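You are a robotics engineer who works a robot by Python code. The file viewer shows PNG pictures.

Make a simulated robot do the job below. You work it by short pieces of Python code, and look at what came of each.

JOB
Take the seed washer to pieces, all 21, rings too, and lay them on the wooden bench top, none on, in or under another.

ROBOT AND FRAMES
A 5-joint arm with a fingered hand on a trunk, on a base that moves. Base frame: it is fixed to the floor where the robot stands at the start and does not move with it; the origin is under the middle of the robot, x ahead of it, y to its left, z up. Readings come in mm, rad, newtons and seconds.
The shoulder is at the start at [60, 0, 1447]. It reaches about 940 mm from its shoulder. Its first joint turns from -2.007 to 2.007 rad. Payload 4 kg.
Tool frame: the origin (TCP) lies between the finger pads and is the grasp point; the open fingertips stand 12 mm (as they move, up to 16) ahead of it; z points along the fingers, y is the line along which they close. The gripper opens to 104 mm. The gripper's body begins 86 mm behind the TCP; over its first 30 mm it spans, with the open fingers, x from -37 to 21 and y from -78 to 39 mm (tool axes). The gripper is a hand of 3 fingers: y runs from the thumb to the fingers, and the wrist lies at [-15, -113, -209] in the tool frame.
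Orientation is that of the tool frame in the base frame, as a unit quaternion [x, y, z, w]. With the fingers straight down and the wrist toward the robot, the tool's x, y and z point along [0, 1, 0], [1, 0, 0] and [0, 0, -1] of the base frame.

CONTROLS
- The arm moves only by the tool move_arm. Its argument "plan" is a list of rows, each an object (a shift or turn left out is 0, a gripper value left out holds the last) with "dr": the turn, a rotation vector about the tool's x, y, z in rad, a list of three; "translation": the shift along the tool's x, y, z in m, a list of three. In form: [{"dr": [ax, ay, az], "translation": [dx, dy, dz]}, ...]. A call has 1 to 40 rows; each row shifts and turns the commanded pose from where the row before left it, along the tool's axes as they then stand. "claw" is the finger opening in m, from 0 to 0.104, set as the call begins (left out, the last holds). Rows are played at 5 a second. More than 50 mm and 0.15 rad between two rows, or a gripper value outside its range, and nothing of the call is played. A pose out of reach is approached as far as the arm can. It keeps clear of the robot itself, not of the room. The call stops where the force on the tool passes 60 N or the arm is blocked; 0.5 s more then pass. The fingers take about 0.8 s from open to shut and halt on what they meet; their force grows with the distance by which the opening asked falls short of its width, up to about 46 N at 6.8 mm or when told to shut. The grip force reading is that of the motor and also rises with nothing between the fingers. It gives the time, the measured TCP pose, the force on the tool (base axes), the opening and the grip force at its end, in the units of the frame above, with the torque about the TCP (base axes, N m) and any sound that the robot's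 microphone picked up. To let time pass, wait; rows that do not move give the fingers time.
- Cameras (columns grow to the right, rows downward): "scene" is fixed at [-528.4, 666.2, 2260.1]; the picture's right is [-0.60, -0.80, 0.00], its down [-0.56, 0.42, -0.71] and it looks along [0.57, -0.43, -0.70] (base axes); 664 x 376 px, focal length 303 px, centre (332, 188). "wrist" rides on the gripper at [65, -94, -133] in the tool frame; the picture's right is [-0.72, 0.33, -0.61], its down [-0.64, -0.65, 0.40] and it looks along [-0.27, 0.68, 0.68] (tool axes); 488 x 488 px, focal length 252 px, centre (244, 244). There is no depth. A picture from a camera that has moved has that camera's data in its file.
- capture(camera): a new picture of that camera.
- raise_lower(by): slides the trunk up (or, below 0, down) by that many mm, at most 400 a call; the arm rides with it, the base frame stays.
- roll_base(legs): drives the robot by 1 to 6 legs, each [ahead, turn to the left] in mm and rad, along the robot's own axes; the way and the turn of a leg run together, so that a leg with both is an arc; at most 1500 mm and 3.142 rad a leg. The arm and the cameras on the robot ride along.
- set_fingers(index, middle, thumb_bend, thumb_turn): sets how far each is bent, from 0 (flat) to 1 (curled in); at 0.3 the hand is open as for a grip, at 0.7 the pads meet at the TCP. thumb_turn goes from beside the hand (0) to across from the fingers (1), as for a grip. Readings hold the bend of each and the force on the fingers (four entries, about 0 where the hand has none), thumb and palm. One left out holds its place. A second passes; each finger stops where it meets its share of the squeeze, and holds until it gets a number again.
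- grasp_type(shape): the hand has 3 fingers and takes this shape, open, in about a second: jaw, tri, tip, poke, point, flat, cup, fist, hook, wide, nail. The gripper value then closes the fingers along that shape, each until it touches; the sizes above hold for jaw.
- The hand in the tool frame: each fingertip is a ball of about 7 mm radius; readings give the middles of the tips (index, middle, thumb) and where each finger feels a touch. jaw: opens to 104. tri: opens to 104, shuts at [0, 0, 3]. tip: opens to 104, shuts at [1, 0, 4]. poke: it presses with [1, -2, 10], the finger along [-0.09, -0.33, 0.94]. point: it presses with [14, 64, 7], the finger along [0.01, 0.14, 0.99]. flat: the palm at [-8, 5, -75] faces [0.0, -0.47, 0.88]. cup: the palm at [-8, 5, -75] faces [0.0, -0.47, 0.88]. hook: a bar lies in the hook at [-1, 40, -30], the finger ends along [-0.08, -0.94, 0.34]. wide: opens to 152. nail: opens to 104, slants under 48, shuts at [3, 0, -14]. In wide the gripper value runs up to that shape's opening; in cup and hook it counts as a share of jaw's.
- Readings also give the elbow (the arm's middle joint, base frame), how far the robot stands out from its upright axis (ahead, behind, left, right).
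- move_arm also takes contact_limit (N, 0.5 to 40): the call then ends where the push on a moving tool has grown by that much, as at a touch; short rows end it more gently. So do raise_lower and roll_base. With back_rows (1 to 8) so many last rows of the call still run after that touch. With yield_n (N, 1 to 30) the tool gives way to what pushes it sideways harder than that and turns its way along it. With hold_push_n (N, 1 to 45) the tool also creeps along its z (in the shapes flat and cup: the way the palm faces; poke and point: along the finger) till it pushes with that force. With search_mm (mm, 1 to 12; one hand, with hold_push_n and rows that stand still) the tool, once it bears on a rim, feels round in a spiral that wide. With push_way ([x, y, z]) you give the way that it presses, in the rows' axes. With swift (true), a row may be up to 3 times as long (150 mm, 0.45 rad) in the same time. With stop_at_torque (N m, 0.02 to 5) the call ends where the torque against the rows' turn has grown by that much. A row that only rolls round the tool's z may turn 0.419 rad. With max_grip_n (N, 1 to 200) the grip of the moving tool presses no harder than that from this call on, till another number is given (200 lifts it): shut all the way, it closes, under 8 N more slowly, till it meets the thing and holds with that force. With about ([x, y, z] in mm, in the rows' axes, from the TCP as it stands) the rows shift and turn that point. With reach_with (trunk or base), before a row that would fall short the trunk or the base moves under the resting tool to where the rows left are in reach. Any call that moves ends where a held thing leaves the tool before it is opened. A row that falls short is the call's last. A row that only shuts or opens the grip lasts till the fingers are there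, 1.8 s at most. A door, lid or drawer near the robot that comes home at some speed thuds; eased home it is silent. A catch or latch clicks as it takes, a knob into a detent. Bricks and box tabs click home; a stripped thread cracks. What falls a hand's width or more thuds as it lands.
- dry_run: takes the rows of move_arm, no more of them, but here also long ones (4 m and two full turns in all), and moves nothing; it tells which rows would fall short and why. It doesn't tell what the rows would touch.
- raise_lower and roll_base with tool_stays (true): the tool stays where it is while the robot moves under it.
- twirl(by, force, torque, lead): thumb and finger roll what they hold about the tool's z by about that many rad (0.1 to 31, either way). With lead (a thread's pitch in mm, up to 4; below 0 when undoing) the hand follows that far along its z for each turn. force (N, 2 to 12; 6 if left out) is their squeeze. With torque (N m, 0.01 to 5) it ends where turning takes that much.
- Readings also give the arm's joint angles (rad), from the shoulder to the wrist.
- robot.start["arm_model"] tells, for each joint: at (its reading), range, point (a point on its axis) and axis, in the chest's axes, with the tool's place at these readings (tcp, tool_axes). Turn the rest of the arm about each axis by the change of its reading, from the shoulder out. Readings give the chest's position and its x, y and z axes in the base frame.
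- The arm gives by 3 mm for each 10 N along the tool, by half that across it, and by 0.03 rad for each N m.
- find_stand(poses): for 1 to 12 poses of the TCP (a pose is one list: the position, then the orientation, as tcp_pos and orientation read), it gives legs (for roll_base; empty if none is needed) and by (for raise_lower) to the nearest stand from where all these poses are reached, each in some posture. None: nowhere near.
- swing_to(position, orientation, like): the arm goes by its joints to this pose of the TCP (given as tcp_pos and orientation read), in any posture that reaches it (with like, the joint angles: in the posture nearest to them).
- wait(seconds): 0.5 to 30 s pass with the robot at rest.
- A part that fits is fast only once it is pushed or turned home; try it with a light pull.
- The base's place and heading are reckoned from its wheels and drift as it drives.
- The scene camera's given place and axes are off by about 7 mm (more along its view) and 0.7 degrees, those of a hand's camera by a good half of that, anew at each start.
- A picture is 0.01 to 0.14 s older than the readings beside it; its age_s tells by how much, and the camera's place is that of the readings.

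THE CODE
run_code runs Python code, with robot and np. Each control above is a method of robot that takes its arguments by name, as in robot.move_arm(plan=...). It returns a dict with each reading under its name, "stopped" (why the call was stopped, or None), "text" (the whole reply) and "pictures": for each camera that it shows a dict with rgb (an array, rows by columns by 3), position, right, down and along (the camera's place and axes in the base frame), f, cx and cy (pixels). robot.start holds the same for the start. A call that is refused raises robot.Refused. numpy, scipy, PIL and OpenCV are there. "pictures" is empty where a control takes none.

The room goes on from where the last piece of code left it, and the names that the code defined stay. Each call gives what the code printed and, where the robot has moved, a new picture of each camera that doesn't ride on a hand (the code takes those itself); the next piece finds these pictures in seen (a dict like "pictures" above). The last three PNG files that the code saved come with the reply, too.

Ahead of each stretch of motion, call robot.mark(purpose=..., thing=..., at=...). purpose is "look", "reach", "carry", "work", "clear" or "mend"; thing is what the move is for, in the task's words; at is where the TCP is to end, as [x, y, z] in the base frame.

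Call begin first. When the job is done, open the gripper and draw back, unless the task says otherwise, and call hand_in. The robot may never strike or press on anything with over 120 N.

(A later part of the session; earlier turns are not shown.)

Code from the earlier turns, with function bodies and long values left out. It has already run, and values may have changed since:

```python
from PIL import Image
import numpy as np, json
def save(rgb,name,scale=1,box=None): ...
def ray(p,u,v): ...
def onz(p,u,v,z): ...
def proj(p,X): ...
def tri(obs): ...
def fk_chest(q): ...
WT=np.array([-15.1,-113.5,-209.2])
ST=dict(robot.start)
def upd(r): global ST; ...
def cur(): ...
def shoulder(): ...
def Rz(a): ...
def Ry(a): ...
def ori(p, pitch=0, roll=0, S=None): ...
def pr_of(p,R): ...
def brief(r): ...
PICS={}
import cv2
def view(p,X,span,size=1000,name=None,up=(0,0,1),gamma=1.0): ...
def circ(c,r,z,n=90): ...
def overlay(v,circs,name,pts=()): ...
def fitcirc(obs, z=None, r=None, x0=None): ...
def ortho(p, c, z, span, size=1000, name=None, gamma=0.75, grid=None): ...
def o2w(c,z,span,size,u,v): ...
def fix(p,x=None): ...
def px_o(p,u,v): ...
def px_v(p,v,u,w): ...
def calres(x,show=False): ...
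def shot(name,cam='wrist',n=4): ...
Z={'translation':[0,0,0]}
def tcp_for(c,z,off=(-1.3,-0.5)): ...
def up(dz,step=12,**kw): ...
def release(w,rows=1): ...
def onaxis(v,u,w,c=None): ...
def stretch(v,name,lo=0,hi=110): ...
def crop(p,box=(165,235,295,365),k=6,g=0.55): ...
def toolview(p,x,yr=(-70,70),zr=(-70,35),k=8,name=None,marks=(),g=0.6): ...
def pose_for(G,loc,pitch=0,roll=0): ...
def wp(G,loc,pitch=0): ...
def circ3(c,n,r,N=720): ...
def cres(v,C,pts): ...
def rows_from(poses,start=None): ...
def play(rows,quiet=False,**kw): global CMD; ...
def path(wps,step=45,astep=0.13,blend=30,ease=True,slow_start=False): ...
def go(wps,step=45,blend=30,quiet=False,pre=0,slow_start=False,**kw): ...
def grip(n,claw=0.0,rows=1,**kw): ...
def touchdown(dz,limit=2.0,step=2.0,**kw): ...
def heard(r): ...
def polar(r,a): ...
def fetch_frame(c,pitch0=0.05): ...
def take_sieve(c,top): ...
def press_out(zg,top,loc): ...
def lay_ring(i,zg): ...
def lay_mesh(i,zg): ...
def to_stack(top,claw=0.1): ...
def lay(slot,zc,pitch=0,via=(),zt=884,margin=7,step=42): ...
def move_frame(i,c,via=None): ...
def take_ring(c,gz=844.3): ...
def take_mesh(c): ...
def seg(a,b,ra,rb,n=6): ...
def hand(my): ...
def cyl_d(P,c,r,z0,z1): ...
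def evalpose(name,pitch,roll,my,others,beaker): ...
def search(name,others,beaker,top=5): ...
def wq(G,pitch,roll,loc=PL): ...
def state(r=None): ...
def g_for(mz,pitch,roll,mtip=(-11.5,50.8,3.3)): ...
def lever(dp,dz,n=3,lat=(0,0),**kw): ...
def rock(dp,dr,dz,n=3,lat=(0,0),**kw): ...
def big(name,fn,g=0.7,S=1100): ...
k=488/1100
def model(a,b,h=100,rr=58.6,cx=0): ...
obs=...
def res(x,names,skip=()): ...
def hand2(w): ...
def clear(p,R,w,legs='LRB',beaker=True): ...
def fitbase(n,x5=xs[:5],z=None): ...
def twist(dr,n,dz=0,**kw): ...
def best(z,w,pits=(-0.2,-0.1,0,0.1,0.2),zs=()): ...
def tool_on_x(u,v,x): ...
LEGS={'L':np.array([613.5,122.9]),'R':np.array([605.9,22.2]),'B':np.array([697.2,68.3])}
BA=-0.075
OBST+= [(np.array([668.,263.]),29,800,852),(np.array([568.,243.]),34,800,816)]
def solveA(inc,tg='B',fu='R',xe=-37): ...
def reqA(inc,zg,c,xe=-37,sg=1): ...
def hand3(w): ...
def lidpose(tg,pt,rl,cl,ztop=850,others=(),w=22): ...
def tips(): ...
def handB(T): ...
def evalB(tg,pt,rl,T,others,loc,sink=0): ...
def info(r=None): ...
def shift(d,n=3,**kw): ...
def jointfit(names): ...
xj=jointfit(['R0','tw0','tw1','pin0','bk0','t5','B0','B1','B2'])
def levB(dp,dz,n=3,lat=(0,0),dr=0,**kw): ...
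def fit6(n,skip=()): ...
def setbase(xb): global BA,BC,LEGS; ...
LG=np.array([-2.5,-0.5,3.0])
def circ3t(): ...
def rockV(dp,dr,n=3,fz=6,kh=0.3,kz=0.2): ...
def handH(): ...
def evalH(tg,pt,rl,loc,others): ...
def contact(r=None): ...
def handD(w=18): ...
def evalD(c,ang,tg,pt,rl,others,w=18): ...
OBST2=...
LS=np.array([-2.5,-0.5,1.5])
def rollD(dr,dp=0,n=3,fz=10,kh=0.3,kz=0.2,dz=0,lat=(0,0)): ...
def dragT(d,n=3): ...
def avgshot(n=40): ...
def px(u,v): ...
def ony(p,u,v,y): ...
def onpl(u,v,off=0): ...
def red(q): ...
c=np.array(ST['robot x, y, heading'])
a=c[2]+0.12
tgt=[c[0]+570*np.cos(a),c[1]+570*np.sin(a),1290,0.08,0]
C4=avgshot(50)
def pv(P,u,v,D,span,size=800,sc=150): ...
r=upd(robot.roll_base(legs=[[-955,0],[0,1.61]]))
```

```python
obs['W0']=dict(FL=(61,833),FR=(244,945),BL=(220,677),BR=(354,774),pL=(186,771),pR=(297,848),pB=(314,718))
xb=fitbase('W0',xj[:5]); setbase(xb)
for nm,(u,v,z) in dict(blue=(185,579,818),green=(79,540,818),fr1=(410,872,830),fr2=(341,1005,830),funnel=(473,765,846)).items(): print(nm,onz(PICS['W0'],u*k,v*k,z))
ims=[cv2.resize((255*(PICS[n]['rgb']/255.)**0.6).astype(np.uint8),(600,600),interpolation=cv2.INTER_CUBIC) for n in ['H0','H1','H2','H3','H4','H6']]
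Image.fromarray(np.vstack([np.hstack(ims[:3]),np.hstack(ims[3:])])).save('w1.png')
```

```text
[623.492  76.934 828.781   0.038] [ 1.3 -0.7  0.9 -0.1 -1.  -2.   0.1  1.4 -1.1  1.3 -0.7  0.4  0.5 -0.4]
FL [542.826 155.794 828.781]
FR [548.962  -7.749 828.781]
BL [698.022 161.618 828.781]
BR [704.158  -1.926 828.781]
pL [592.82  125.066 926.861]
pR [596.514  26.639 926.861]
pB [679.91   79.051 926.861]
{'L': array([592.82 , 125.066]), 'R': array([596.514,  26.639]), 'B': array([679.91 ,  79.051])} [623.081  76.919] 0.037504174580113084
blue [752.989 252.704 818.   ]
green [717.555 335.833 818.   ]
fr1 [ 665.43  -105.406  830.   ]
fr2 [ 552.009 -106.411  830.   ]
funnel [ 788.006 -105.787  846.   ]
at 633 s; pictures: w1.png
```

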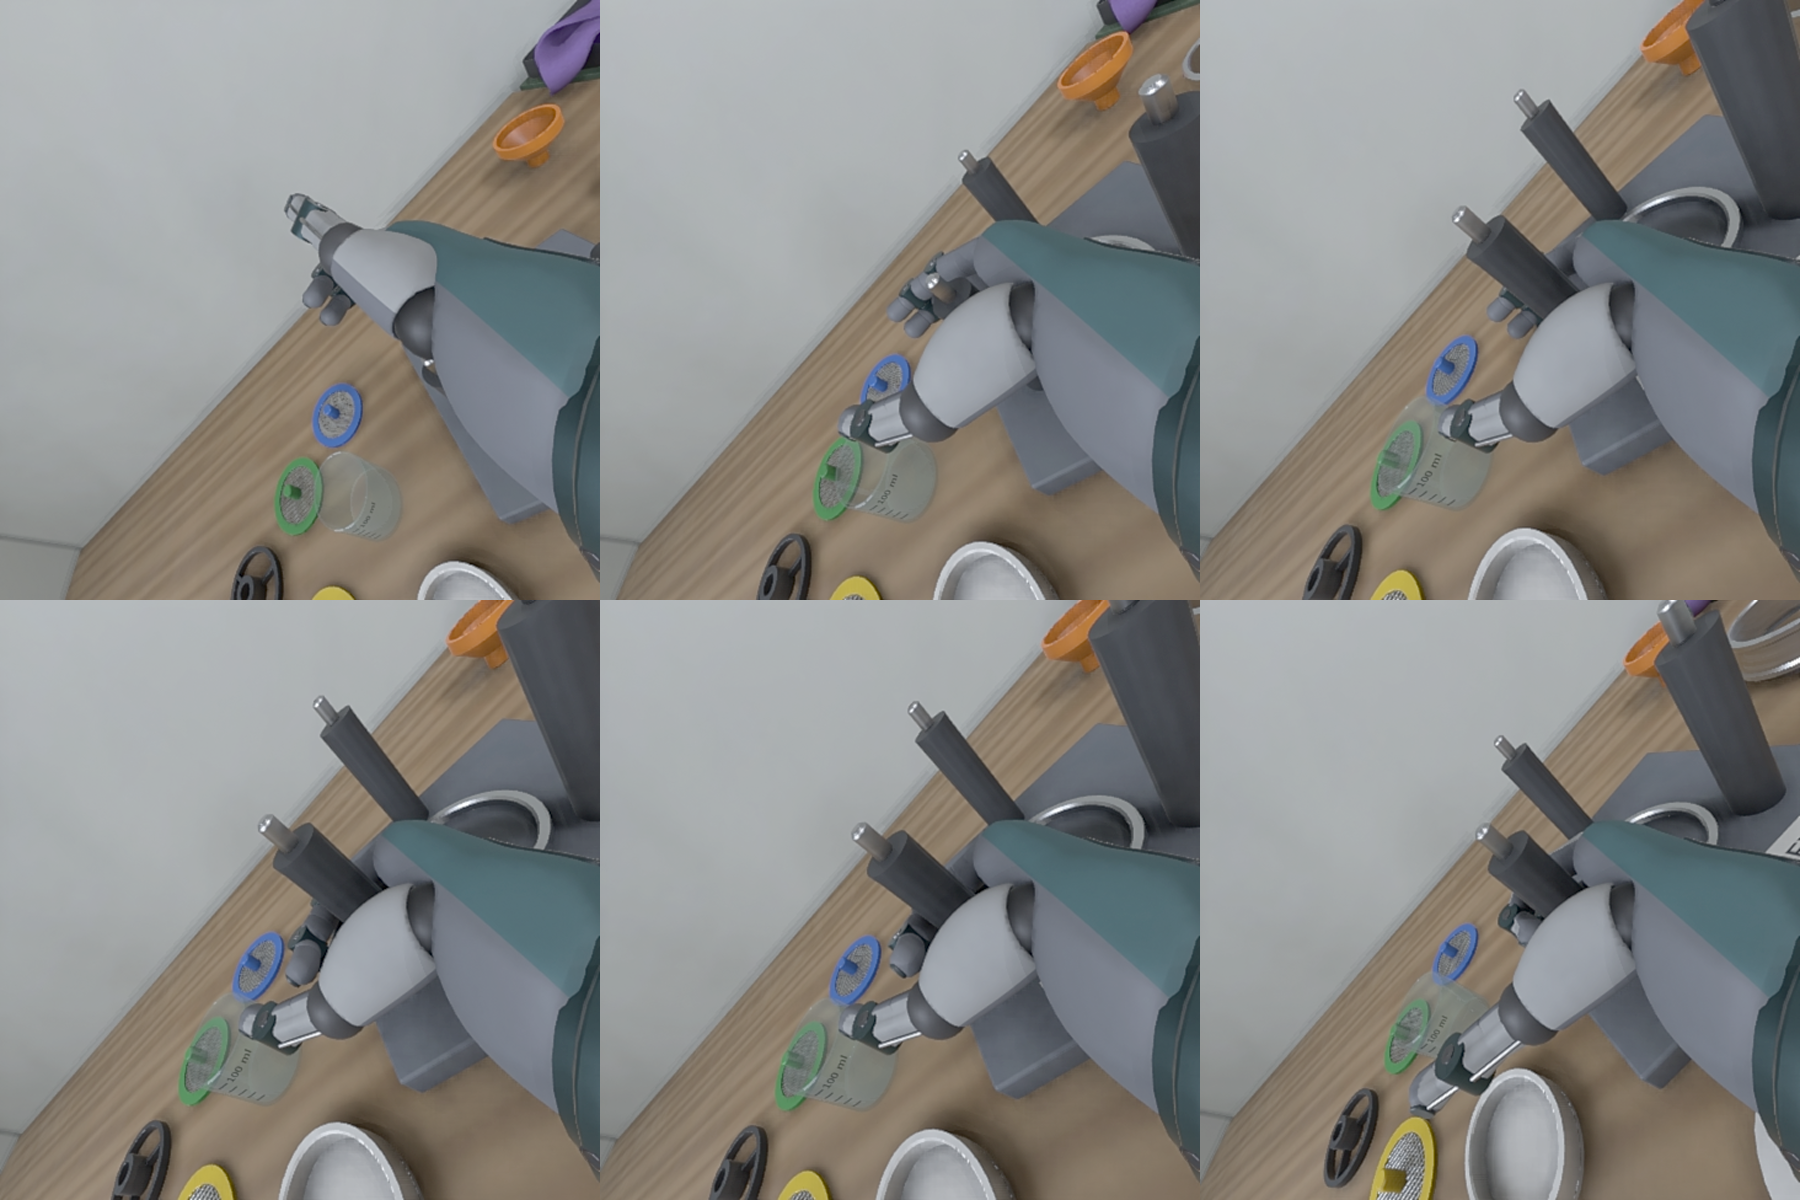

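```python
DR=np.array([-9.,0.])
OBST=[(q[0]+DR,)+tuple(q[1:]) for q in OBST]; OBST2=[(q[0]+DR,)+tuple(q[1:]) for q in OBST2]
for pt in (0.65,0.72,0.8,0.88):
    for rl in (1.5,1.67,1.85,2.1):
        evalD(LEGS['L'],BA,'L',pt,rl,'RB')
p,R=pose_for(np.r_[LEGS['L'],850],LG,0.72,1.67); print(R,p+R@WT)
```

```text
0.65 1.5 zg 842.4 iota 15 inc -6 m1 ring [-11.  21.   1.] l 21 edge 51 {'R': 11, 'B': 54, 'm1': 0, 'm2': 3, 'm3': 4, 'palm': 14, 'tip': 2, 'ob': 11, 'low': 842}
0.65 1.67 zg 847.8 iota 9 inc -14 m3 ring [-12.  42. -34.] l 56 edge 45 {'R': 11, 'B': 54, 'm1': 2, 'm2': 3, 'm3': 0, 'palm': 8, 'tip': 6, 'ob': 11, 'low': 841}
0.65 1.85 zg 857.3 iota 3 inc -22 m3 ring [-12.  42. -34.] l 53 edge 42 {'R': 13, 'B': 55, 'm1': 6, 'm2': 2, 'm3': 0, 'palm': 6, 'tip': 16, 'ob': 15, 'low': 844}
0.65 2.1 zg 869.3 iota -4 inc -33 m3 base [-14.  38. -77.] l 82 edge 2 {'R': 18, 'B': 57, 'm1': 11, 'm2': 1, 'm3': 0, 'palm': 5, 'tip': 26, 'ob': 22, 'low': 849}
0.72 1.5 zg 841.8 iota 12 inc -4 m1 ring [-11.  21.   1.] l 21 edge 51 {'R': 12, 'B': 54, 'm1': 0, 'm2': 4, 'm3': 4, 'palm': 10, 'tip': 1, 'ob': 1, 'low': 830}
0.72 1.67 zg 848.3 iota 6 inc -12 m3 ring [-13.  41. -42.] l 61 edge 40 {'R': 12, 'B': 55, 'm1': 3, 'm2': 4, 'm3': 0, 'palm': 4, 'tip': 7, 'ob': 2, 'low': 831}
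0.72 1.85 zg 858.3 iota 0 inc -20 m3 ring [-13.  41. -42.] l 57 edge 38 {'R': 13, 'B': 55, 'm1': 8, 'm2': 4, 'm3': 0, 'palm': 3, 'tip': 17, 'ob': 7, 'low': 834}
0.72 2.1 zg 872.9 iota -8 inc -31 m3 base [-14.  38. -77.] l 80 edge 5 {'R': 18, 'B': 57, 'm1': 15, 'm2': 5, 'm3': 0, 'palm': 3, 'tip': 30, 'ob': 15, 'low': 842}
0.8 1.5 zg 841.1 iota 8 inc -1 m1 ring [-11.  21.   1.] l 21 edge 51 {'R': 13, 'B': 55, 'm1': 0, 'm2': 4, 'm3': 2, 'palm': 5, 'tip': 1, 'ob': -9, 'low': 817}
0.8 1.67 zg 849.3 iota 2 inc -9 m3 ring [-13.  41. -42.] l 60 edge 41 {'R': 12, 'B': 55, 'm1': 5, 'm2': 4, 'm3': 0, 'palm': 1, 'tip': 8, 'ob': -6, 'low': 819}
0.8 1.85 zg 860.1 iota -4 inc -17 palm base [-15.  26. -80.] l 84 edge 0 {'R': 13, 'B': 55, 'm1': 11, 'm2': 6, 'm3': 0, 'palm': 0, 'tip': 20, 'ob': -1, 'low': 824}
0.8 2.1 zg 876.8 iota -12 inc -28 m3 base [-14.  38. -77.] l 78 edge 8 {'R': 17, 'B': 56, 'm1': 20, 'm2': 11, 'm3': 0, 'palm': 2, 'tip': 35, 'ob': 9, 'low': 833}
0.88 1.5 zg 840.2 iota 5 inc 2 m1 ring [-11.  21.   1.] l 22 edge 51 {'R': 13, 'B': 56, 'm1': 0, 'm2': 4, 'm3': 0, 'palm': 0, 'tip': 1, 'ob': -14, 'low': 804}
0.88 1.67 zg 852.2 iota -1 inc -6 palm base [-15.  26. -80.] l 86 edge 3 {'R': 13, 'B': 55, 'm1': 8, 'm2': 7, 'm3': 2, 'palm': 0, 'tip': 12, 'ob': -11, 'low': 810}
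0.88 1.85 zg 864.3 iota -7 inc -14 palm base [-15.  26. -80.] l 83 edge 3 {'R': 13, 'B': 55, 'm1': 16, 'm2': 11, 'm3': 1, 'palm': 0, 'tip': 24, 'ob': -6, 'low': 816}
0.88 2.1 zg 880.4 iota -16 inc -25 m3 base [-14.  38. -77.] l 76 edge 12 {'R': 16, 'B': 55, 'm1': 25, 'm2': 15, 'm3': 0, 'palm': 1, 'tip': 39, 'ob': 3, 'low': 824}
[[ 0.213  0.66   0.72 ]
 [-0.075 -0.724  0.686]
 [ 0.974 -0.2   -0.104]] [362.676  62.317 882.446]
at 633 s; pictures: none, as the robot has not moved
```

```python
r=upd(robot.grasp_type(shape='jaw')); CMD=cur()
G=np.r_[LEGS['L'],945]
robot.mark(purpose='reach',thing='leg',at=G.tolist())
r=go([wq(G,0.76,1.45,LG)],claw=0.05,max_grip_n=200)
shot('W1','wrist',n=8); big('W1','w2.png')
```

```text
{'time_s': 637.7, 'stopped': None, 'tcp_pos': [590.8, 123.2, 948.2], 'contact_force': [-0.2, -0.7, 0.1], 'ft_torque': [0.01, -0.02, 0.0], 'gripper_width': 48.8, 'grip_force': 0.0, 'finger forces': [0.1, 0.1, 0.0, 0.1, 0.1, 0.1]}
   err [-0.622  0.187  0.146] tips [[5.9, 31.9, 4.6], [-11.5, 32.3, 3.8], [0.7, -32.4, 2.5]] touch None
at 638 s; pictures: scene, w2.png
```

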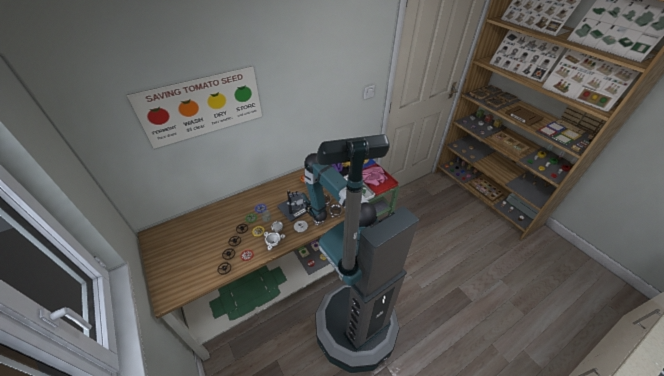

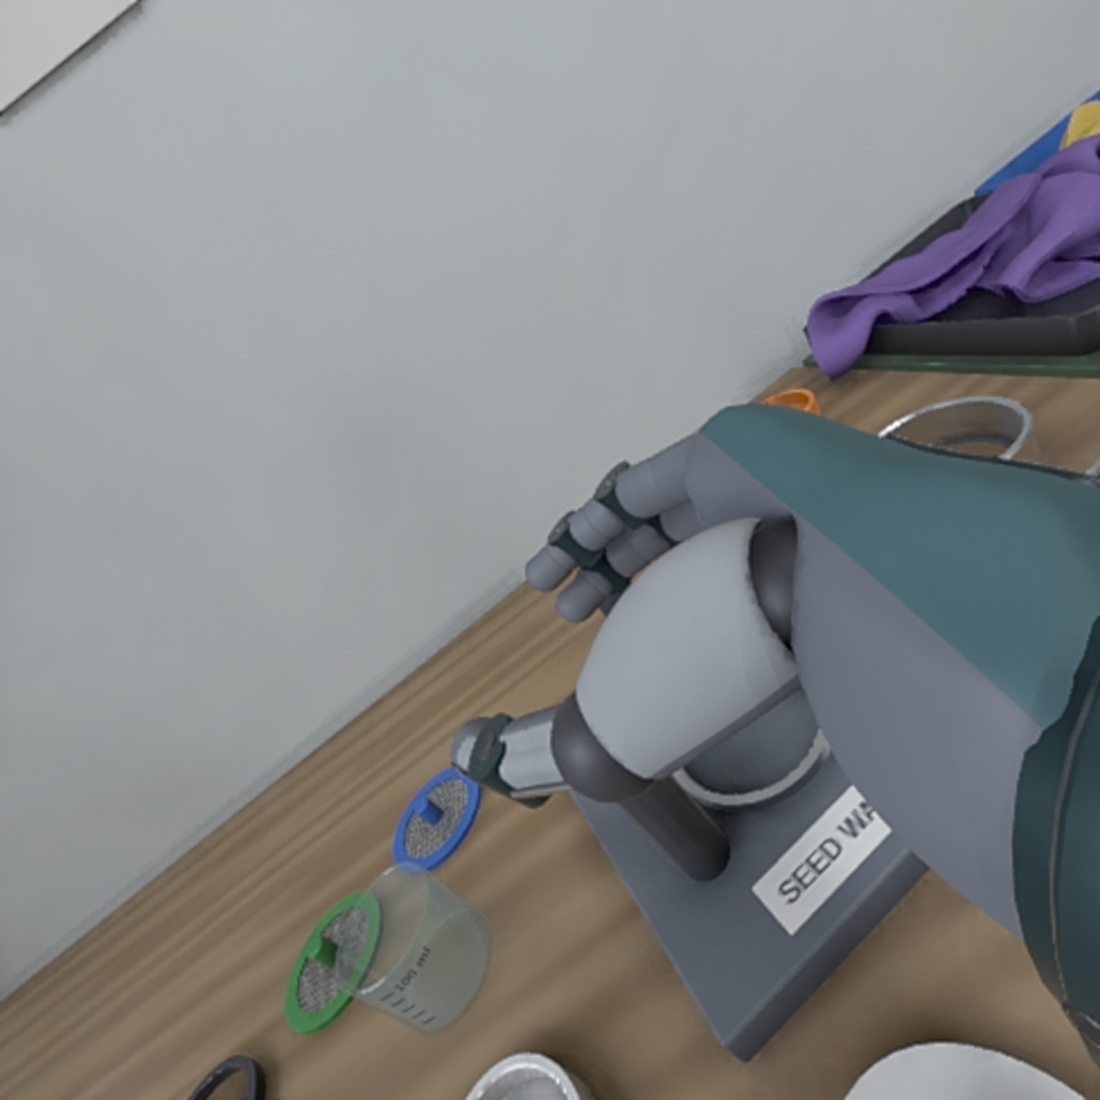

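```python
Lb=onz(PICS['W1'],702*k,858*k,821); print(Lb, onz(PICS['W1'],726*k,1046*k,821))
Lxy=(Lb[:2]+LEGS['L'])/2
G=np.r_[Lxy,872]
robot.mark(purpose='reach',thing='leg',at=G.tolist())
r=go([wq(G,0.76,1.45,LG)],step=25,contact_limit=4)
shot('W2','wrist',n=8); big('W2','w3.png'); LQ=np.array(LG); info()
```

```text
[590.817 130.313 821.   ] [539.606 158.983 821.   ]
{'time_s': 641.1, 'stopped': None, 'tcp_pos': [592.3, 124.4, 872.9], 'contact_force': [-0.2, 0.1, -0.3], 'ft_torque': [0.02, 0.02, -0.03], 'gripper_width': 48.8, 'grip_force': 0.1, 'finger forces': [0.0, 0.1, 0.0, 0.1, 0.1, 0.0]}
   err [ 1.869 -1.229 -2.154] tips [[5.9, 31.9, 4.6], [-11.5, 32.3, 3.8], [0.7, -32.4, 2.5]] touch None 
pinch [593.7 126.5 869.8] pr [0.761 1.449] F [-0.2, 0.1, -0.3] T [0.02, 0.02, -0.03] ff [0.0, 0.1, 0.0, 0.1, 0.1, 0.0] [] 
    tips [[618.6, 105.4, 877.7], [615.7, 102.2, 860.8], [571.6, 149.5, 873.2]] [[5.9, 31.9, 4.6], [-11.5, 32.3, 3.8], [0.7, -32.4, 2.5]] [0.51, 0.51, 0.5, 1.0]
at 641 s; pictures: scene, w3.png
```

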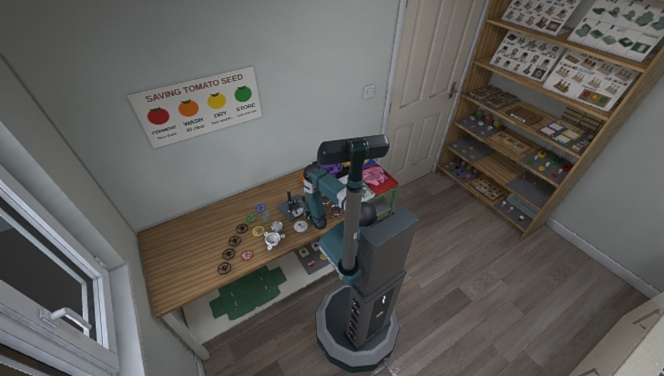

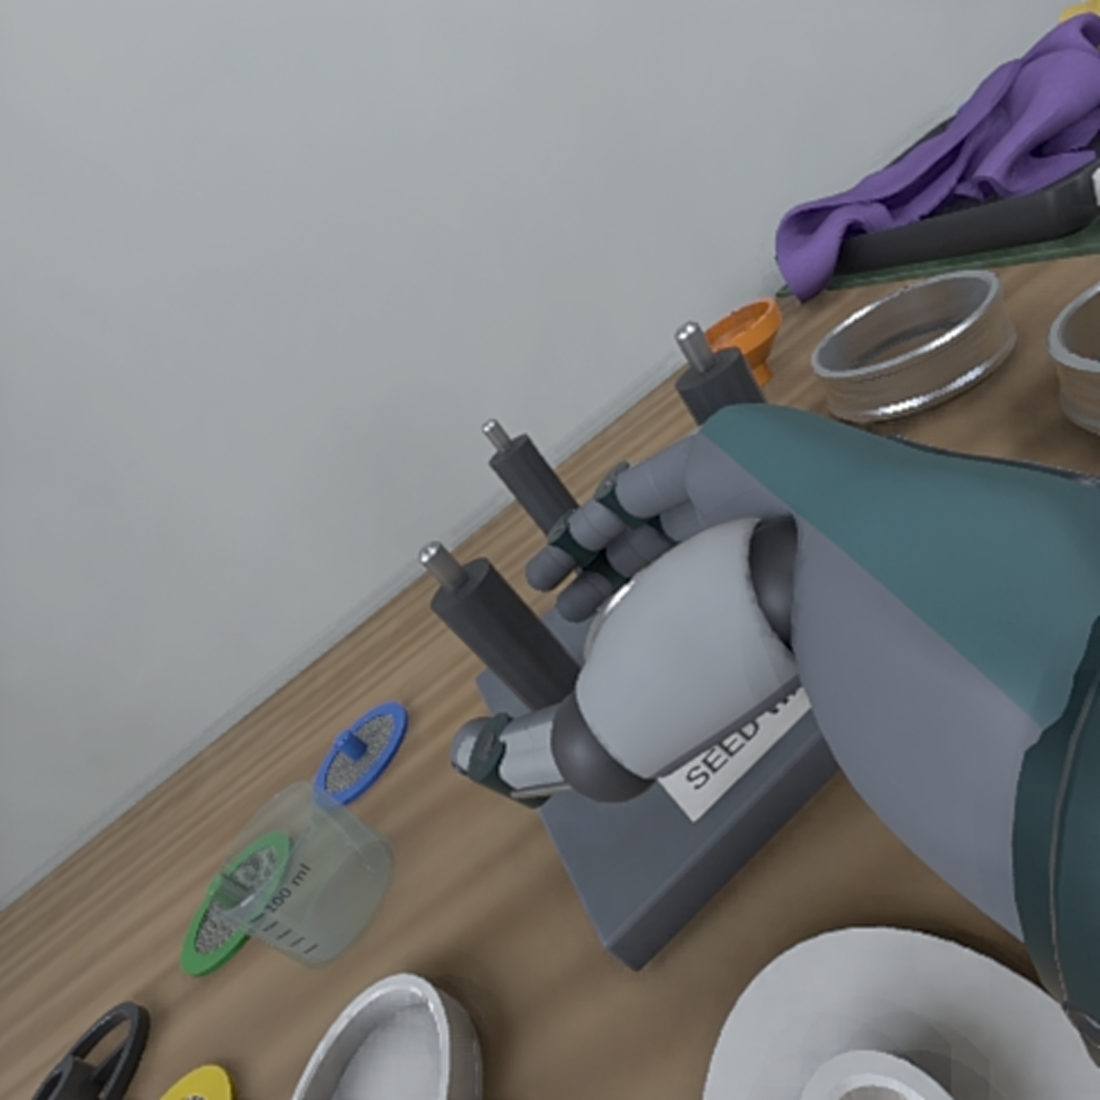

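```python
obs['W2']=dict(FL=(608,947),BL=(475,680),pL=(428,547),pB=(488,422),pR=(686,326))
xb=fitbase('W2',xj[:5])
for nm in ('pL','pR','pB','FL'): print(nm,tri([(PICS[n],*(np.array(obs[n][nm])*k)) for n in ('W0','W2')]))
p,R=cur()
for c in ([591,129],[593,127]): print(R.T@(np.r_[c,870]-p))
```

```text
[620.845  80.022 819.284   0.042] [ 0.9 -0.5 -0.4 -1.7 -0.8  1.7 -0.8  0.1  0.6 -0.3]
FL [539.863 158.559 819.284]
FR [546.655  -4.959 819.284]
BL [695.035 165.004 819.284]
BR [701.826   1.486 819.284]
pL [589.981 128.031 917.363]
pR [594.068  29.62  917.363]
pB [677.253  82.365 917.363]
pL (array([596.6  , 126.472, 915.861]), [1.7, 1.7])
pR (array([600.698,  24.815, 915.477]), [1.3, 1.3])
pB (array([684.377,  79.427, 915.967]), [1.7, 1.7])
FL (array([542.884, 158.053, 816.466]), [1.9, 1.9])
[-2.394 -4.201  2.808]
[-2.377 -1.373  2.851]
at 641 s; pictures: none, as the robot has not moved
```

```python
Lxy=np.array([592.7,128.0]); LQ=np.array(LS)
robot.mark(purpose='work',thing='leg',at=[592,126,872])
CMD=cur()
r=play(rows_from([pose_for(np.r_[Lxy,870],LS,0.76,1.45)])+[Z]*2,claw=0,max_grip_n=200,quiet=True)
r=upd(robot.wait(seconds=1.0)); info(r); print(r['touch'],r['gripper_width'],r['grip_force'])
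```

```text
pinch [592.9 130.4 871.1] pr [0.764 1.448] F [0.58, 0.56, 0.02] T [-0.05, -0.09, 0.0] ff [26.4, 13.8, 0.0, 0.1, 43.8, 0.0] [] 
    tips [[607.3, 121.9, 878.5], [605.8, 116.7, 862.8], [585.4, 138.5, 873.4]] [[5.6, 15.6, 4.2], [-10.8, 18.3, 2.8], [-0.2, -11.5, 1.3]] [0.63, 0.62, 0.65, 1.0]
[[5.4, 12.5, 2.6], [-10.8, 12.9, 2.9], [0.1, -7.6, 2.3]] 16.0 45.7
at 643 s; pictures: scene
```

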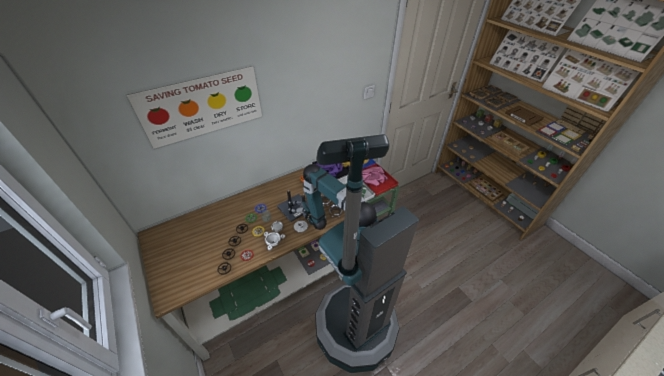

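```python
def ln(r=None):
    r=r or ST; p,R=cur(); T=[p+R@np.array(t) for t in r['fingertips']]
    print('z %.1f'%p[2],'F',r.get('mean force',r['contact_force']),'T',r['ft_torque'],'ff',r['finger forces'],'tipz',[round(t[2],1) for t in T],r['fingertips'],heard(r),r['stopped'] or '')
for i in range(4):
    p,R=CMD; q=p-[0,0,4]
    r=play(rows_from([(q,R)]),quiet=True); CMD=(q,R); ln(r)
    if r['stopped']: break
```

```text
z 872.4 F [0.1, 4.6, 5.9] T [-0.04, -0.06, -0.01] ff [27.3, 14.6, 0.1, 0.0, 45.2, 0.0] tipz [np.float64(878.3), np.float64(861.9), np.float64(873.8)] [[6.9, 15.7, 4.2], [-10.1, 17.1, 2.9], [1.9, -11.6, 2.2]] [] 
z 870.5 F [-1.6, 5.1, 15.0] T [-0.1, -0.14, -0.01] ff [27.6, 14.4, 0.0, 0.1, 44.9, 0.0] tipz [np.float64(876.6), np.float64(860.2), np.float64(872.2)] [[6.9, 15.7, 4.2], [-10.1, 17.1, 2.9], [2.1, -11.6, 1.6]] [] 
z 871.0 F [-0.4, 4.9, 22.5] T [-0.15, -0.21, 0.0] ff [27.6, 14.3, 0.0, 0.1, 44.7, 0.0] tipz [np.float64(877.2), np.float64(861.7), np.float64(874.3)] [[6.9, 15.7, 4.2], [-9.1, 16.6, 3.1], [3.9, -12.1, 1.8]] [] 
z 868.8 F [1.2, 5.2, 29.9] T [-0.25, -0.29, 0.07] ff [28.4, 14.8, 0.1, 0.0, 44.5, 0.0] tipz [np.float64(876.6), np.float64(859.5), np.float64(873.1)] [[8.6, 16.6, 4.9], [-9.1, 16.6, 3.1], [4.9, -11.5, 2.0]] []
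at 646 s; pictures: scene
```

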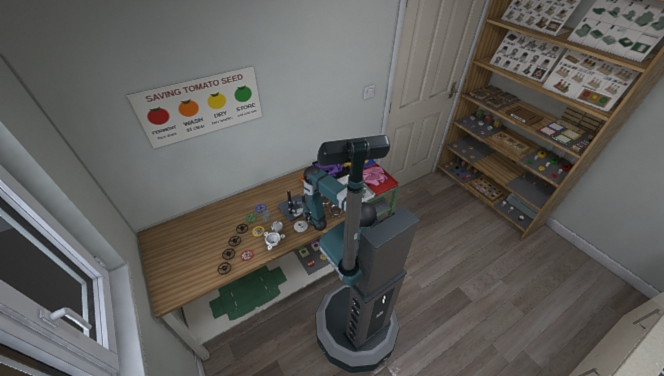

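```python
def ln(r=None):
    r=r or ST; p,R=cur(); T=[p+R@np.array(t) for t in r['fingertips']]
    print('z %.1f'%p[2],'F',r.get('mean force',r['contact_force']),'T',r['ft_torque'],'ff',r['finger forces'],'tipz',[float(round(t[2],1)) for t in T],r['fingertips'],heard(r),r['stopped'] or '')
for i in range(3):
    p,R=CMD; q=p-[0,0,3.5]
    r=play(rows_from([(q,R)]),quiet=True); CMD=(q,R); ln(r)
    if r['stopped'] or r['contact_force'][2]>46: break
print(r['touch'])
```

```text
z 865.3 F [1.1, 5.2, 33.2] T [-0.31, -0.32, 0.03] ff [28.5, 14.6, 0.0, 0.0, 43.3, 0.1] tipz [873.2, 856.1, 871.7] [[8.6, 16.6, 4.9], [-9.1, 16.6, 3.1], [7.2, -11.7, 2.2]] [] 
z 863.5 F [2.4, 6.8, 34.8] T [-0.32, -0.37, -0.01] ff [27.1, 13.8, 0.1, 0.0, 42.0, 0.1] tipz [870.2, 854.3, 872.4] [[7.3, 15.5, 4.2], [-9.1, 16.6, 3.1], [9.6, -11.3, 1.6]] [] 
z 861.6 F [2.1, 10.0, 36.7] T [-0.35, -0.37, 0.03] ff [24.8, 13.4, 0.0, 0.0, 42.5, 0.1] tipz [868.4, 852.5, 871.4] [[7.3, 15.5, 4.2], [-9.1, 16.6, 3.1], [10.7, -11.6, 2.5]] [] 
[[8.1, 12.2, 2.3], [-8.4, 12.9, 2.2], [9.5, -7.9, -0.3]]
at 647 s; pictures: scene
```

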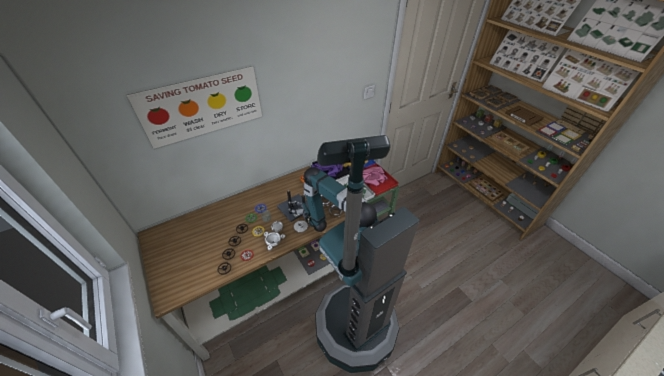

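```python
p,R=cur()
r=play(rows_from([(CMD[0]+[0,0,9],CMD[1]),(CMD[0]+[0,0,17],CMD[1])])+[Z],claw=0.03,quiet=True); ln(r)
CMD=cur()
for pt,rl in ((0.72,1.62),(0.74,1.62),(0.74,1.67),(0.72,1.67)): evalD(Lxy,BA,'L',pt,rl,'RB')
robot.mark(purpose='reach',thing='leg',at=[592,126,850])
r=go([wq(np.r_[Lxy,853],0.73,1.64,LS)],step=10,contact_limit=4,quiet=True); info(r)
if not r['stopped']:
    r=touchdown(10,limit=4,step=1.5,quiet=True); info(r); print(contact())
```

```text
z 865.8 F [0.6, -0.4, 0.2] T [-0.02, 0.03, 0.02] ff [0.0, 0.1, 0.0, 0.0, 0.1, 0.1] tipz [871.0, 855.6, 866.9] [[6.2, 24.2, 3.3], [-9.6, 23.7, 3.1], [1.5, -23.5, 2.8]] [] 
0.72 1.62 zg 845.4 iota 8 inc -9 m3 ring [-13.  41. -42.] l 61 edge 41 {'R': 11, 'B': 54, 'm1': 1, 'm2': 3, 'm3': 0, 'palm': 5, 'tip': 4, 'ob': 2, 'low': 829}
0.74 1.62 zg 845.6 iota 7 inc -9 m3 ring [-13.  41. -42.] l 61 edge 41 {'R': 12, 'B': 54, 'm1': 1, 'm2': 3, 'm3': 0, 'palm': 4, 'tip': 5, 'ob': 0, 'low': 827}
0.74 1.67 zg 848.5 iota 5 inc -11 m3 ring [-13.  41. -42.] l 60 edge 41 {'R': 12, 'B': 55, 'm1': 3, 'm2': 4, 'm3': 0, 'palm': 4, 'tip': 7, 'ob': 1, 'low': 828}
0.72 1.67 zg 848.3 iota 6 inc -12 m3 ring [-13.  41. -42.] l 61 edge 40 {'R': 12, 'B': 54, 'm1': 3, 'm2': 4, 'm3': 0, 'palm': 4, 'tip': 7, 'ob': 3, 'low': 831}
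pinch [594.2 127.4 851.7] pr [0.732 1.633] F [-0.3, -0.3, 0.9] T [0.03, 0.0, 0.01] ff [0.1, 0.1, 0.1, 0.1, 0.0, 0.0] [] 
    tips [[613.1, 112.2, 856.7], [609.0, 113.6, 839.4], [580.6, 145.1, 857.6]] [[6.8, 22.3, 3.8], [-11.1, 21.4, 3.9], [-0.1, -23.4, 3.3]] [0.58, 0.59, 0.58, 1.0]
{'time_s': 651.9, 'stopped': "stopped in row 7: the force on the tool changed by as much as was asked; the commanded pose now lies on the row's line, as far along as the tool got", 'tcp_pos': [593.3, 126.5, 847.1], 'contact_force': [0.2, 0.3, 3.2], 'ft_torque': [-0.11, -0.02, 0.04], 'gripper_width': 30.8, 'grip_force': 0.1, 'finger forces': [0.0, 2.2, 0.0, 0.0, 0.0, 0.1]}
   err [0.296 0.217 2.034] tips [[6.8, 22.3, 3.8], [-11.5, 22.2, 4.9], [-0.1, -23.4, 3.3]] touch [None, [-19.8, 48.3, -40.9], None] 
pinch [593.5 128.  844.6] pr [0.735 1.629] F [0.2, 0.3, 3.2] T [-0.11, -0.02, 0.04] ff [0.0, 2.2, 0.0, 0.0, 0.0, 0.1] [] stopped in row 7: the force on the tool changed by as much as was asked; the commanded pose now lies on the row's line, as far along as the tool got
    tips [[612.3, 112.8, 849.8], [609.5, 114.3, 831.7], [579.9, 145.7, 850.3]] [[6.8, 22.3, 3.8], [-11.5, 22.2, 4.9], [-0.1, -23.4, 3.3]] [0.58, 0.58, 0.58, 1.0]
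(array([598.9,  89.3, 823. ]), array([-21.2,  34.5, -18.9]))
at 652 s; pictures: scene
```

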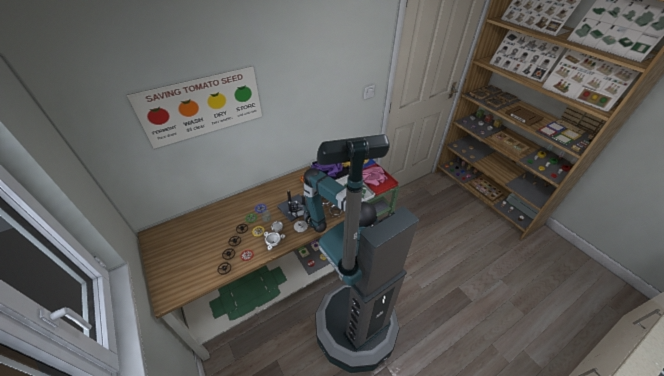

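```python
robot.mark(purpose='work',thing='leg, pulled off its stud',at=[593,127,855])
r=play([Z]*3,claw=0,max_grip_n=200,quiet=True); r=upd(robot.wait(seconds=0.5)); ln(r); print(r['touch'])
FU=np.array([-19.8,46,-41.])
def lev(dr,fz,dp=0,n=2,kh=0.3,kz=0.4,dz=0,lat=(0,0)):
    F=np.array(ST.get('mean force',ST['contact_force'])); d=np.r_[F[:2]*kh+np.array(lat),(F[2]-fz)*kz+dz]
    p,R=CMD; pt,rl=pr_of(p,R); G=p+R@LS; zm=(p+R@FU)[2]; poses=[]
    for i in range(1,n+1):
        f=i/n; q,Q=pose_for(G+np.r_[d[:2]*f,0],LS,pt+dp*f,rl+dr*f); q=q+[0,0,zm+d[2]*f-(q+Q@FU)[2]]; poses.append((q,Q))
    r=play(rows_from(poses),quiet=True)
    if not r['stopped']: globals()['CMD']=poses[-1]
    ln(r); p,R=cur(); F=np.array(r['contact_force']); T=np.array(r['ft_torque'])+np.cross((R@-LS)/1000,F); a=(R@(FU-LS))[:2]/1000
    Nb=(T[0]*a[1]-T[1]*a[0])/(a@a); print('    Nb %.1f pull %.1f'%(Nb,Nb-F[2]),'pr',np.round(pr_of(p,R),3),'cmd',np.round(pr_of(*CMD),3),'inc',np.degrees(np.arcsin(R[2,1])).round(1),'ful',(p+R@FU).round(1),r.get('touch')); return r
W3=avgshot(10); PICS['W3']=W3
r=lev(0.05,14); r=lev(0.05,22)
```

```text
z 847.3 F [1.61, 1.13, 3.17] T [-0.22, -0.11, 0.07] ff [27.1, 19.5, 0.1, 0.0, 43.0, 0.0] tipz [850.9, 832.5, 847.7] [[6.6, 15.3, 3.7], [-11.8, 17.5, 3.3], [-1.5, -12.8, 1.5]] [] 
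[[4.7, 11.9, 3.3], [-12.0, 15.1, 3.2], [-0.3, -9.2, 3.7]]
z 847.6 F [-2.3, 1.1, 9.3] T [-0.69, -0.05, 0.13] ff [26.6, 26.4, 0.1, 0.0, 45.2, 0.0] tipz [850.5, 832.9, 848.4] [[6.1, 14.0, 4.1], [-11.1, 18.6, 4.0], [-1.7, -13.6, 1.5]] [] 
    Nb 11.4 pull 2.1 pr [0.737 1.669] cmd [0.735 1.678] inc -10.9 ful [589.7  67.3 823.3] [[4.7, 11.5, 2.9], [-11.8, 14.9, 3.6], [-0.9, -9.9, 2.9]]
z 847.9 F [-1.4, 1.0, 16.2] T [-1.32, -0.05, 0.18] ff [26.4, 36.6, 0.0, 0.0, 45.0, 0.0] tipz [850.5, 834.0, 848.8] [[6.1, 14.0, 4.1], [-10.1, 17.6, 3.8], [-2.1, -14.3, 2.1]] [] 
    Nb 22.1 pull 5.9 pr [0.736 1.702] cmd [0.735 1.728] inc -12.5 ful [589.5  68.  821.6] [[5.4, 11.6, 3.5], [-15.8, 44.6, -38.6], [-0.9, -9.4, 2.6]]
at 656 s; pictures: scene
```

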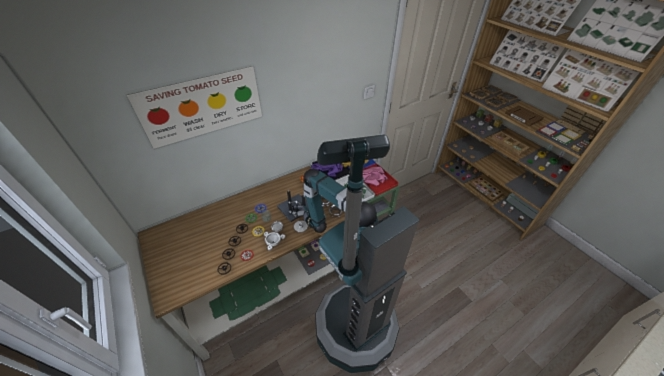

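```python
for dr,fz in ((0.07,25),(0.07,28),(0.06,30)):
    r=lev(dr,fz)
    if heard(r) or r['stopped']: break
```

```text
z 848.0 F [-0.6, 2.8, 18.5] T [-1.25, 0.13, 0.08] ff [26.5, 32.4, 0.0, 0.0, 43.3, 0.0] tipz [850.1, 837.2, 848.9] [[6.1, 14.0, 4.1], [-6.2, 17.8, 3.9], [-2.8, -13.9, 1.7]] [] 
    Nb 21.8 pull 3.3 pr [0.734 1.759] cmd [0.735 1.798] inc -15.1 ful [588.9  69.7 818.6] [[5.8, 11.6, 3.6], [-13.0, 44.2, -39.9], [-2.5, -10.1, 3.0]]
z 850.8 F [0.9, 0.9, 24.3] T [-2.03, 0.26, 0.11] ff [26.0, 47.0, 0.1, 0.1, 42.7, 0.1] tipz [850.5, 839.0, 850.8] [[4.5, 14.6, 4.2], [-6.4, 18.3, 3.3], [-4.2, -13.0, 2.6]] [] 
    Nb 36.2 pull 11.9 pr [0.731 1.82 ] cmd [0.735 1.869] inc -18.0 ful [590.1  71.4 818.1] [[4.1, 11.7, 2.9], [-10.9, 43.7, -40.5], [-4.1, -9.7, 2.7]]
z 850.9 F [1.4, 1.9, 29.1] T [-2.49, 0.37, 0.19] ff [25.9, 55.6, 0.0, 0.0, 42.6, 1.1] tipz [850.7, 840.0, 848.7] [[4.4, 12.7, 3.7], [-5.0, 18.1, 3.0], [-7.1, -12.8, 1.6]] [] 
    Nb 45.7 pull 16.6 pr [0.725 1.866] cmd [0.735 1.929] inc -20.3 ful [588.2  73.  815.8] [[3.9, 9.9, 3.1], [-10.0, 44.3, -40.8], [-6.0, -8.9, 2.1]]
at 658 s; pictures: scene
```

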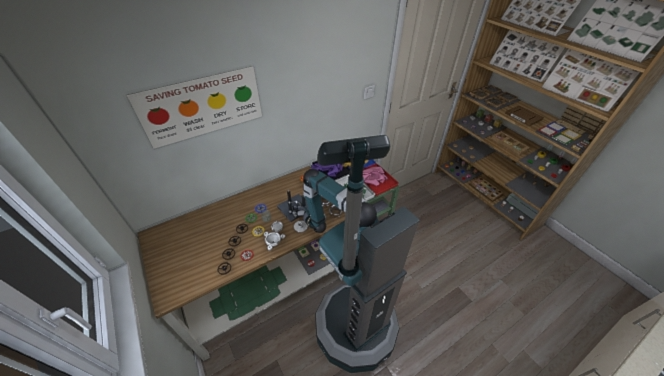

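```python
def shw(names,X,span,fn,size=700):
    ims=[view(PICS[n],X,span,size=size)['rgb'] for n in names]
    Image.fromarray((255*(np.clip(np.hstack(ims),0,255)/255)**0.6).astype(np.uint8)).save(fn)
for dr,fz in ((0.06,30),(0.06,31)):
    r=lev(dr,fz)
    if heard(r) or r['stopped']: break
PICS['W4']=avgshot(10); big('W4','w4.png'); shw(['W3','W4'],(575,135,855),170,'w5.png',800)
```

```text
z 853.7 F [0.6, -1.2, 29.3] T [-2.63, 0.43, 0.16] ff [25.5, 58.9, 0.0, 0.0, 42.0, 1.6] tipz [853.0, 842.6, 849.2] [[4.4, 12.7, 3.7], [-5.1, 17.0, 3.3], [-10.1, -12.3, 0.8]] [] 
    Nb 49.6 pull 20.3 pr [0.721 1.915] cmd [0.735 1.989] inc -22.7 ful [588.3  74.3 816.2] [[4.3, 10.2, 2.9], [-10.4, 43.8, -39.8], [-8.1, -8.0, 1.7]]
z 855.5 F [0.4, -2.7, 29.2] T [-2.79, 0.67, 0.15] ff [24.2, 62.5, 0.0, 0.0, 41.3, 2.4] tipz [855.1, 843.8, 849.9] [[5.2, 12.1, 2.5], [-5.1, 17.0, 3.3], [-12.0, -12.3, -0.7]] [] 
    Nb 55.1 pull 25.9 pr [0.718 1.972] cmd [0.735 2.049] inc -25.4 ful [587.5  75.5 815.2] [[3.1, 8.8, 1.8], [-10.1, 44.0, -42.2], [-11.1, -8.2, 0.8]]
at 659 s; pictures: scene, w4.png, w5.png
```

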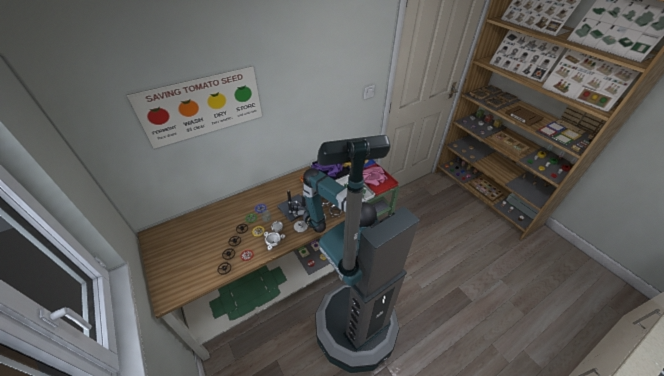

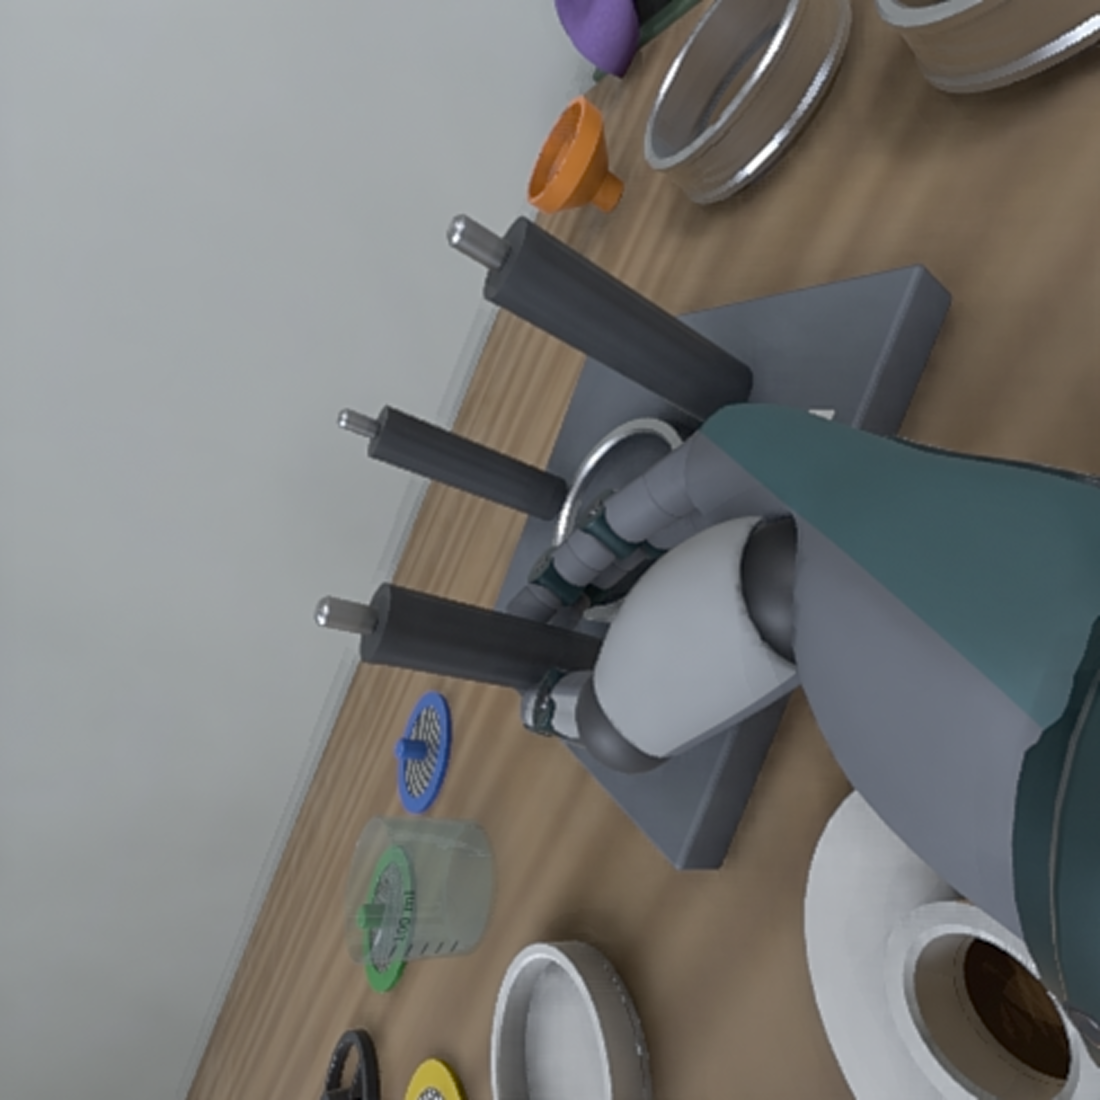

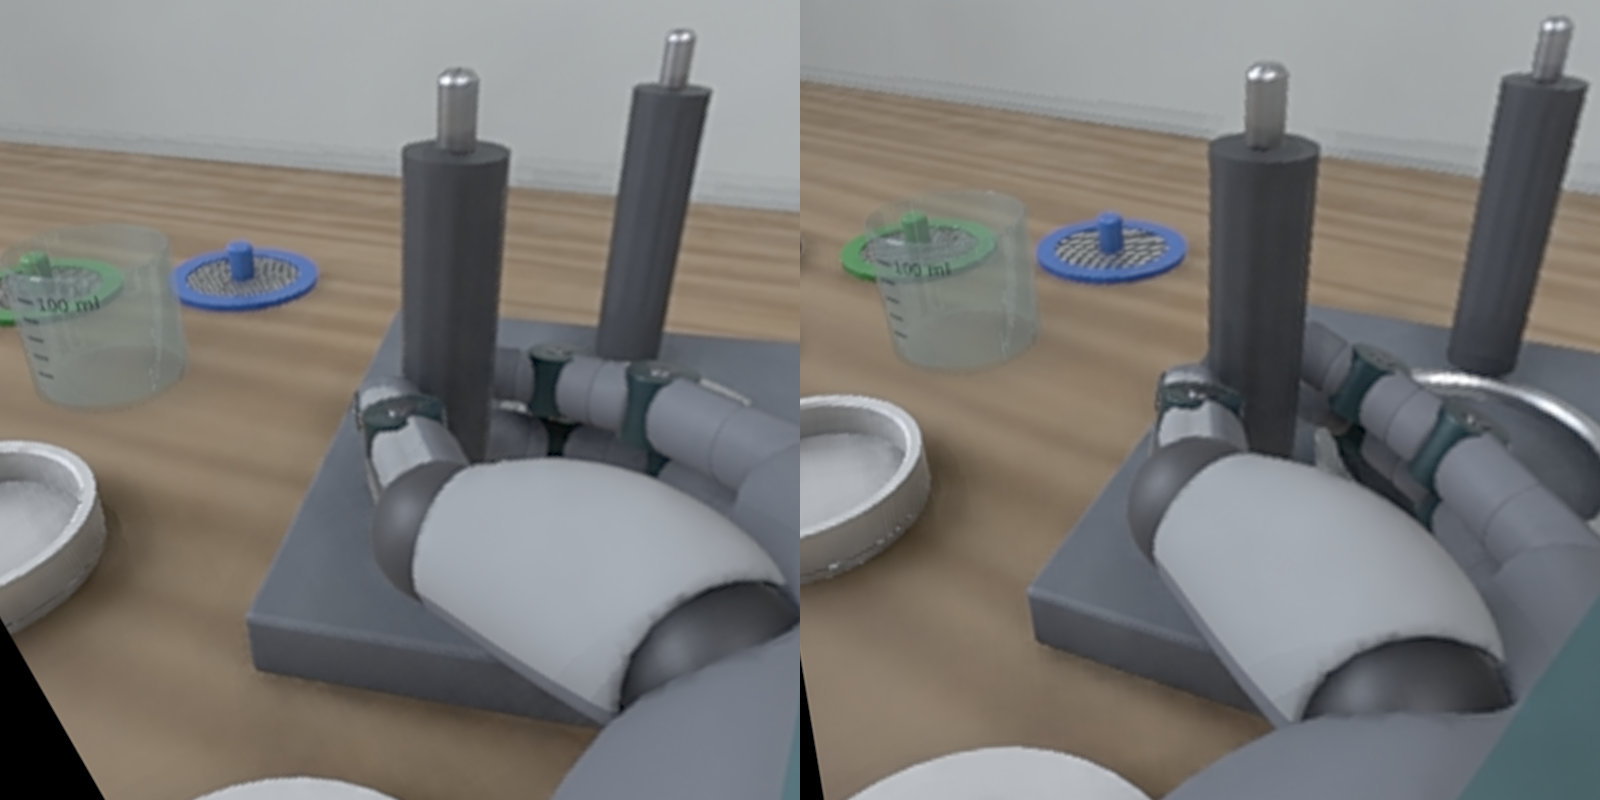

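```python
def est(r=None):
    r=r or ST; ln(r); p,R=cur(); F=np.array(r.get('mean force',r['contact_force'])); T=np.array(r['ft_torque'])+np.cross((R@-LS)/1000,F); a=(R@(FU-LS))[:2]/1000
    Nb=(T[0]*a[1]-T[1]*a[0])/(a@a); print('    Nb %.1f pull %.1f'%(Nb,Nb-F[2]),'pr',np.round(pr_of(p,R),3),'bend',r['bend'],r.get('touch'))
r=upd(robot.set_fingers(thumb_turn=0.85)); est(r)
```

```text
z 855.0 F [-0.16, -1.94, 27.14] T [-2.95, 0.52, 0.22] ff [27.5, 63.9, 0.0, 0.0, 45.5, 2.7] tipz [855.7, 843.7, 849.2] [[6.2, 11.8, 2.7], [-4.9, 16.8, 3.6], [-11.9, -11.7, -0.3]] [] 
    Nb 57.5 pull 30.4 pr [0.72  1.969] bend [0.67, 0.62, 0.64, 1.0] [[3.2, 9.1, 2.5], [-9.7, 44.1, -43.9], [-10.5, -8.2, 0.8]]
at 660 s; pictures: scene
```

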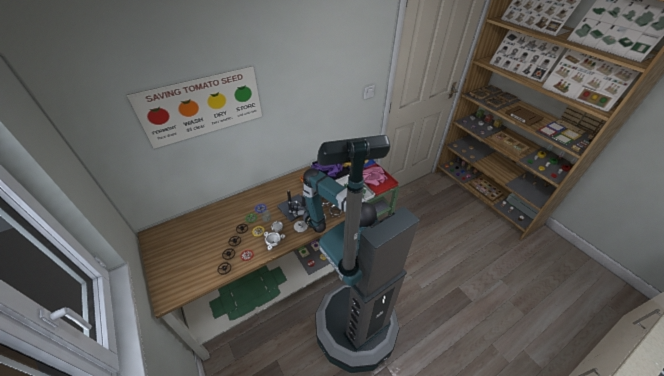

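```python
r=upd(robot.set_fingers(thumb_turn=0.6)); est(r)
```

```text
z 856.0 F [-0.89, 0.94, 25.84] T [-3.09, 0.53, 0.1] ff [27.6, 66.7, 0.0, 0.0, 47.3, 3.0] tipz [856.8, 844.7, 851.5] [[6.2, 11.8, 2.7], [-4.9, 16.8, 3.6], [-10.7, -12.0, 1.3]] [] 
    Nb 60.0 pull 34.2 pr [0.718 1.964] bend [0.67, 0.62, 0.63, 1.0] [[4.4, 8.9, 2.0], [-10.3, 43.5, -42.0], [-9.4, -9.0, 1.0]]
at 661 s; pictures: scene
```

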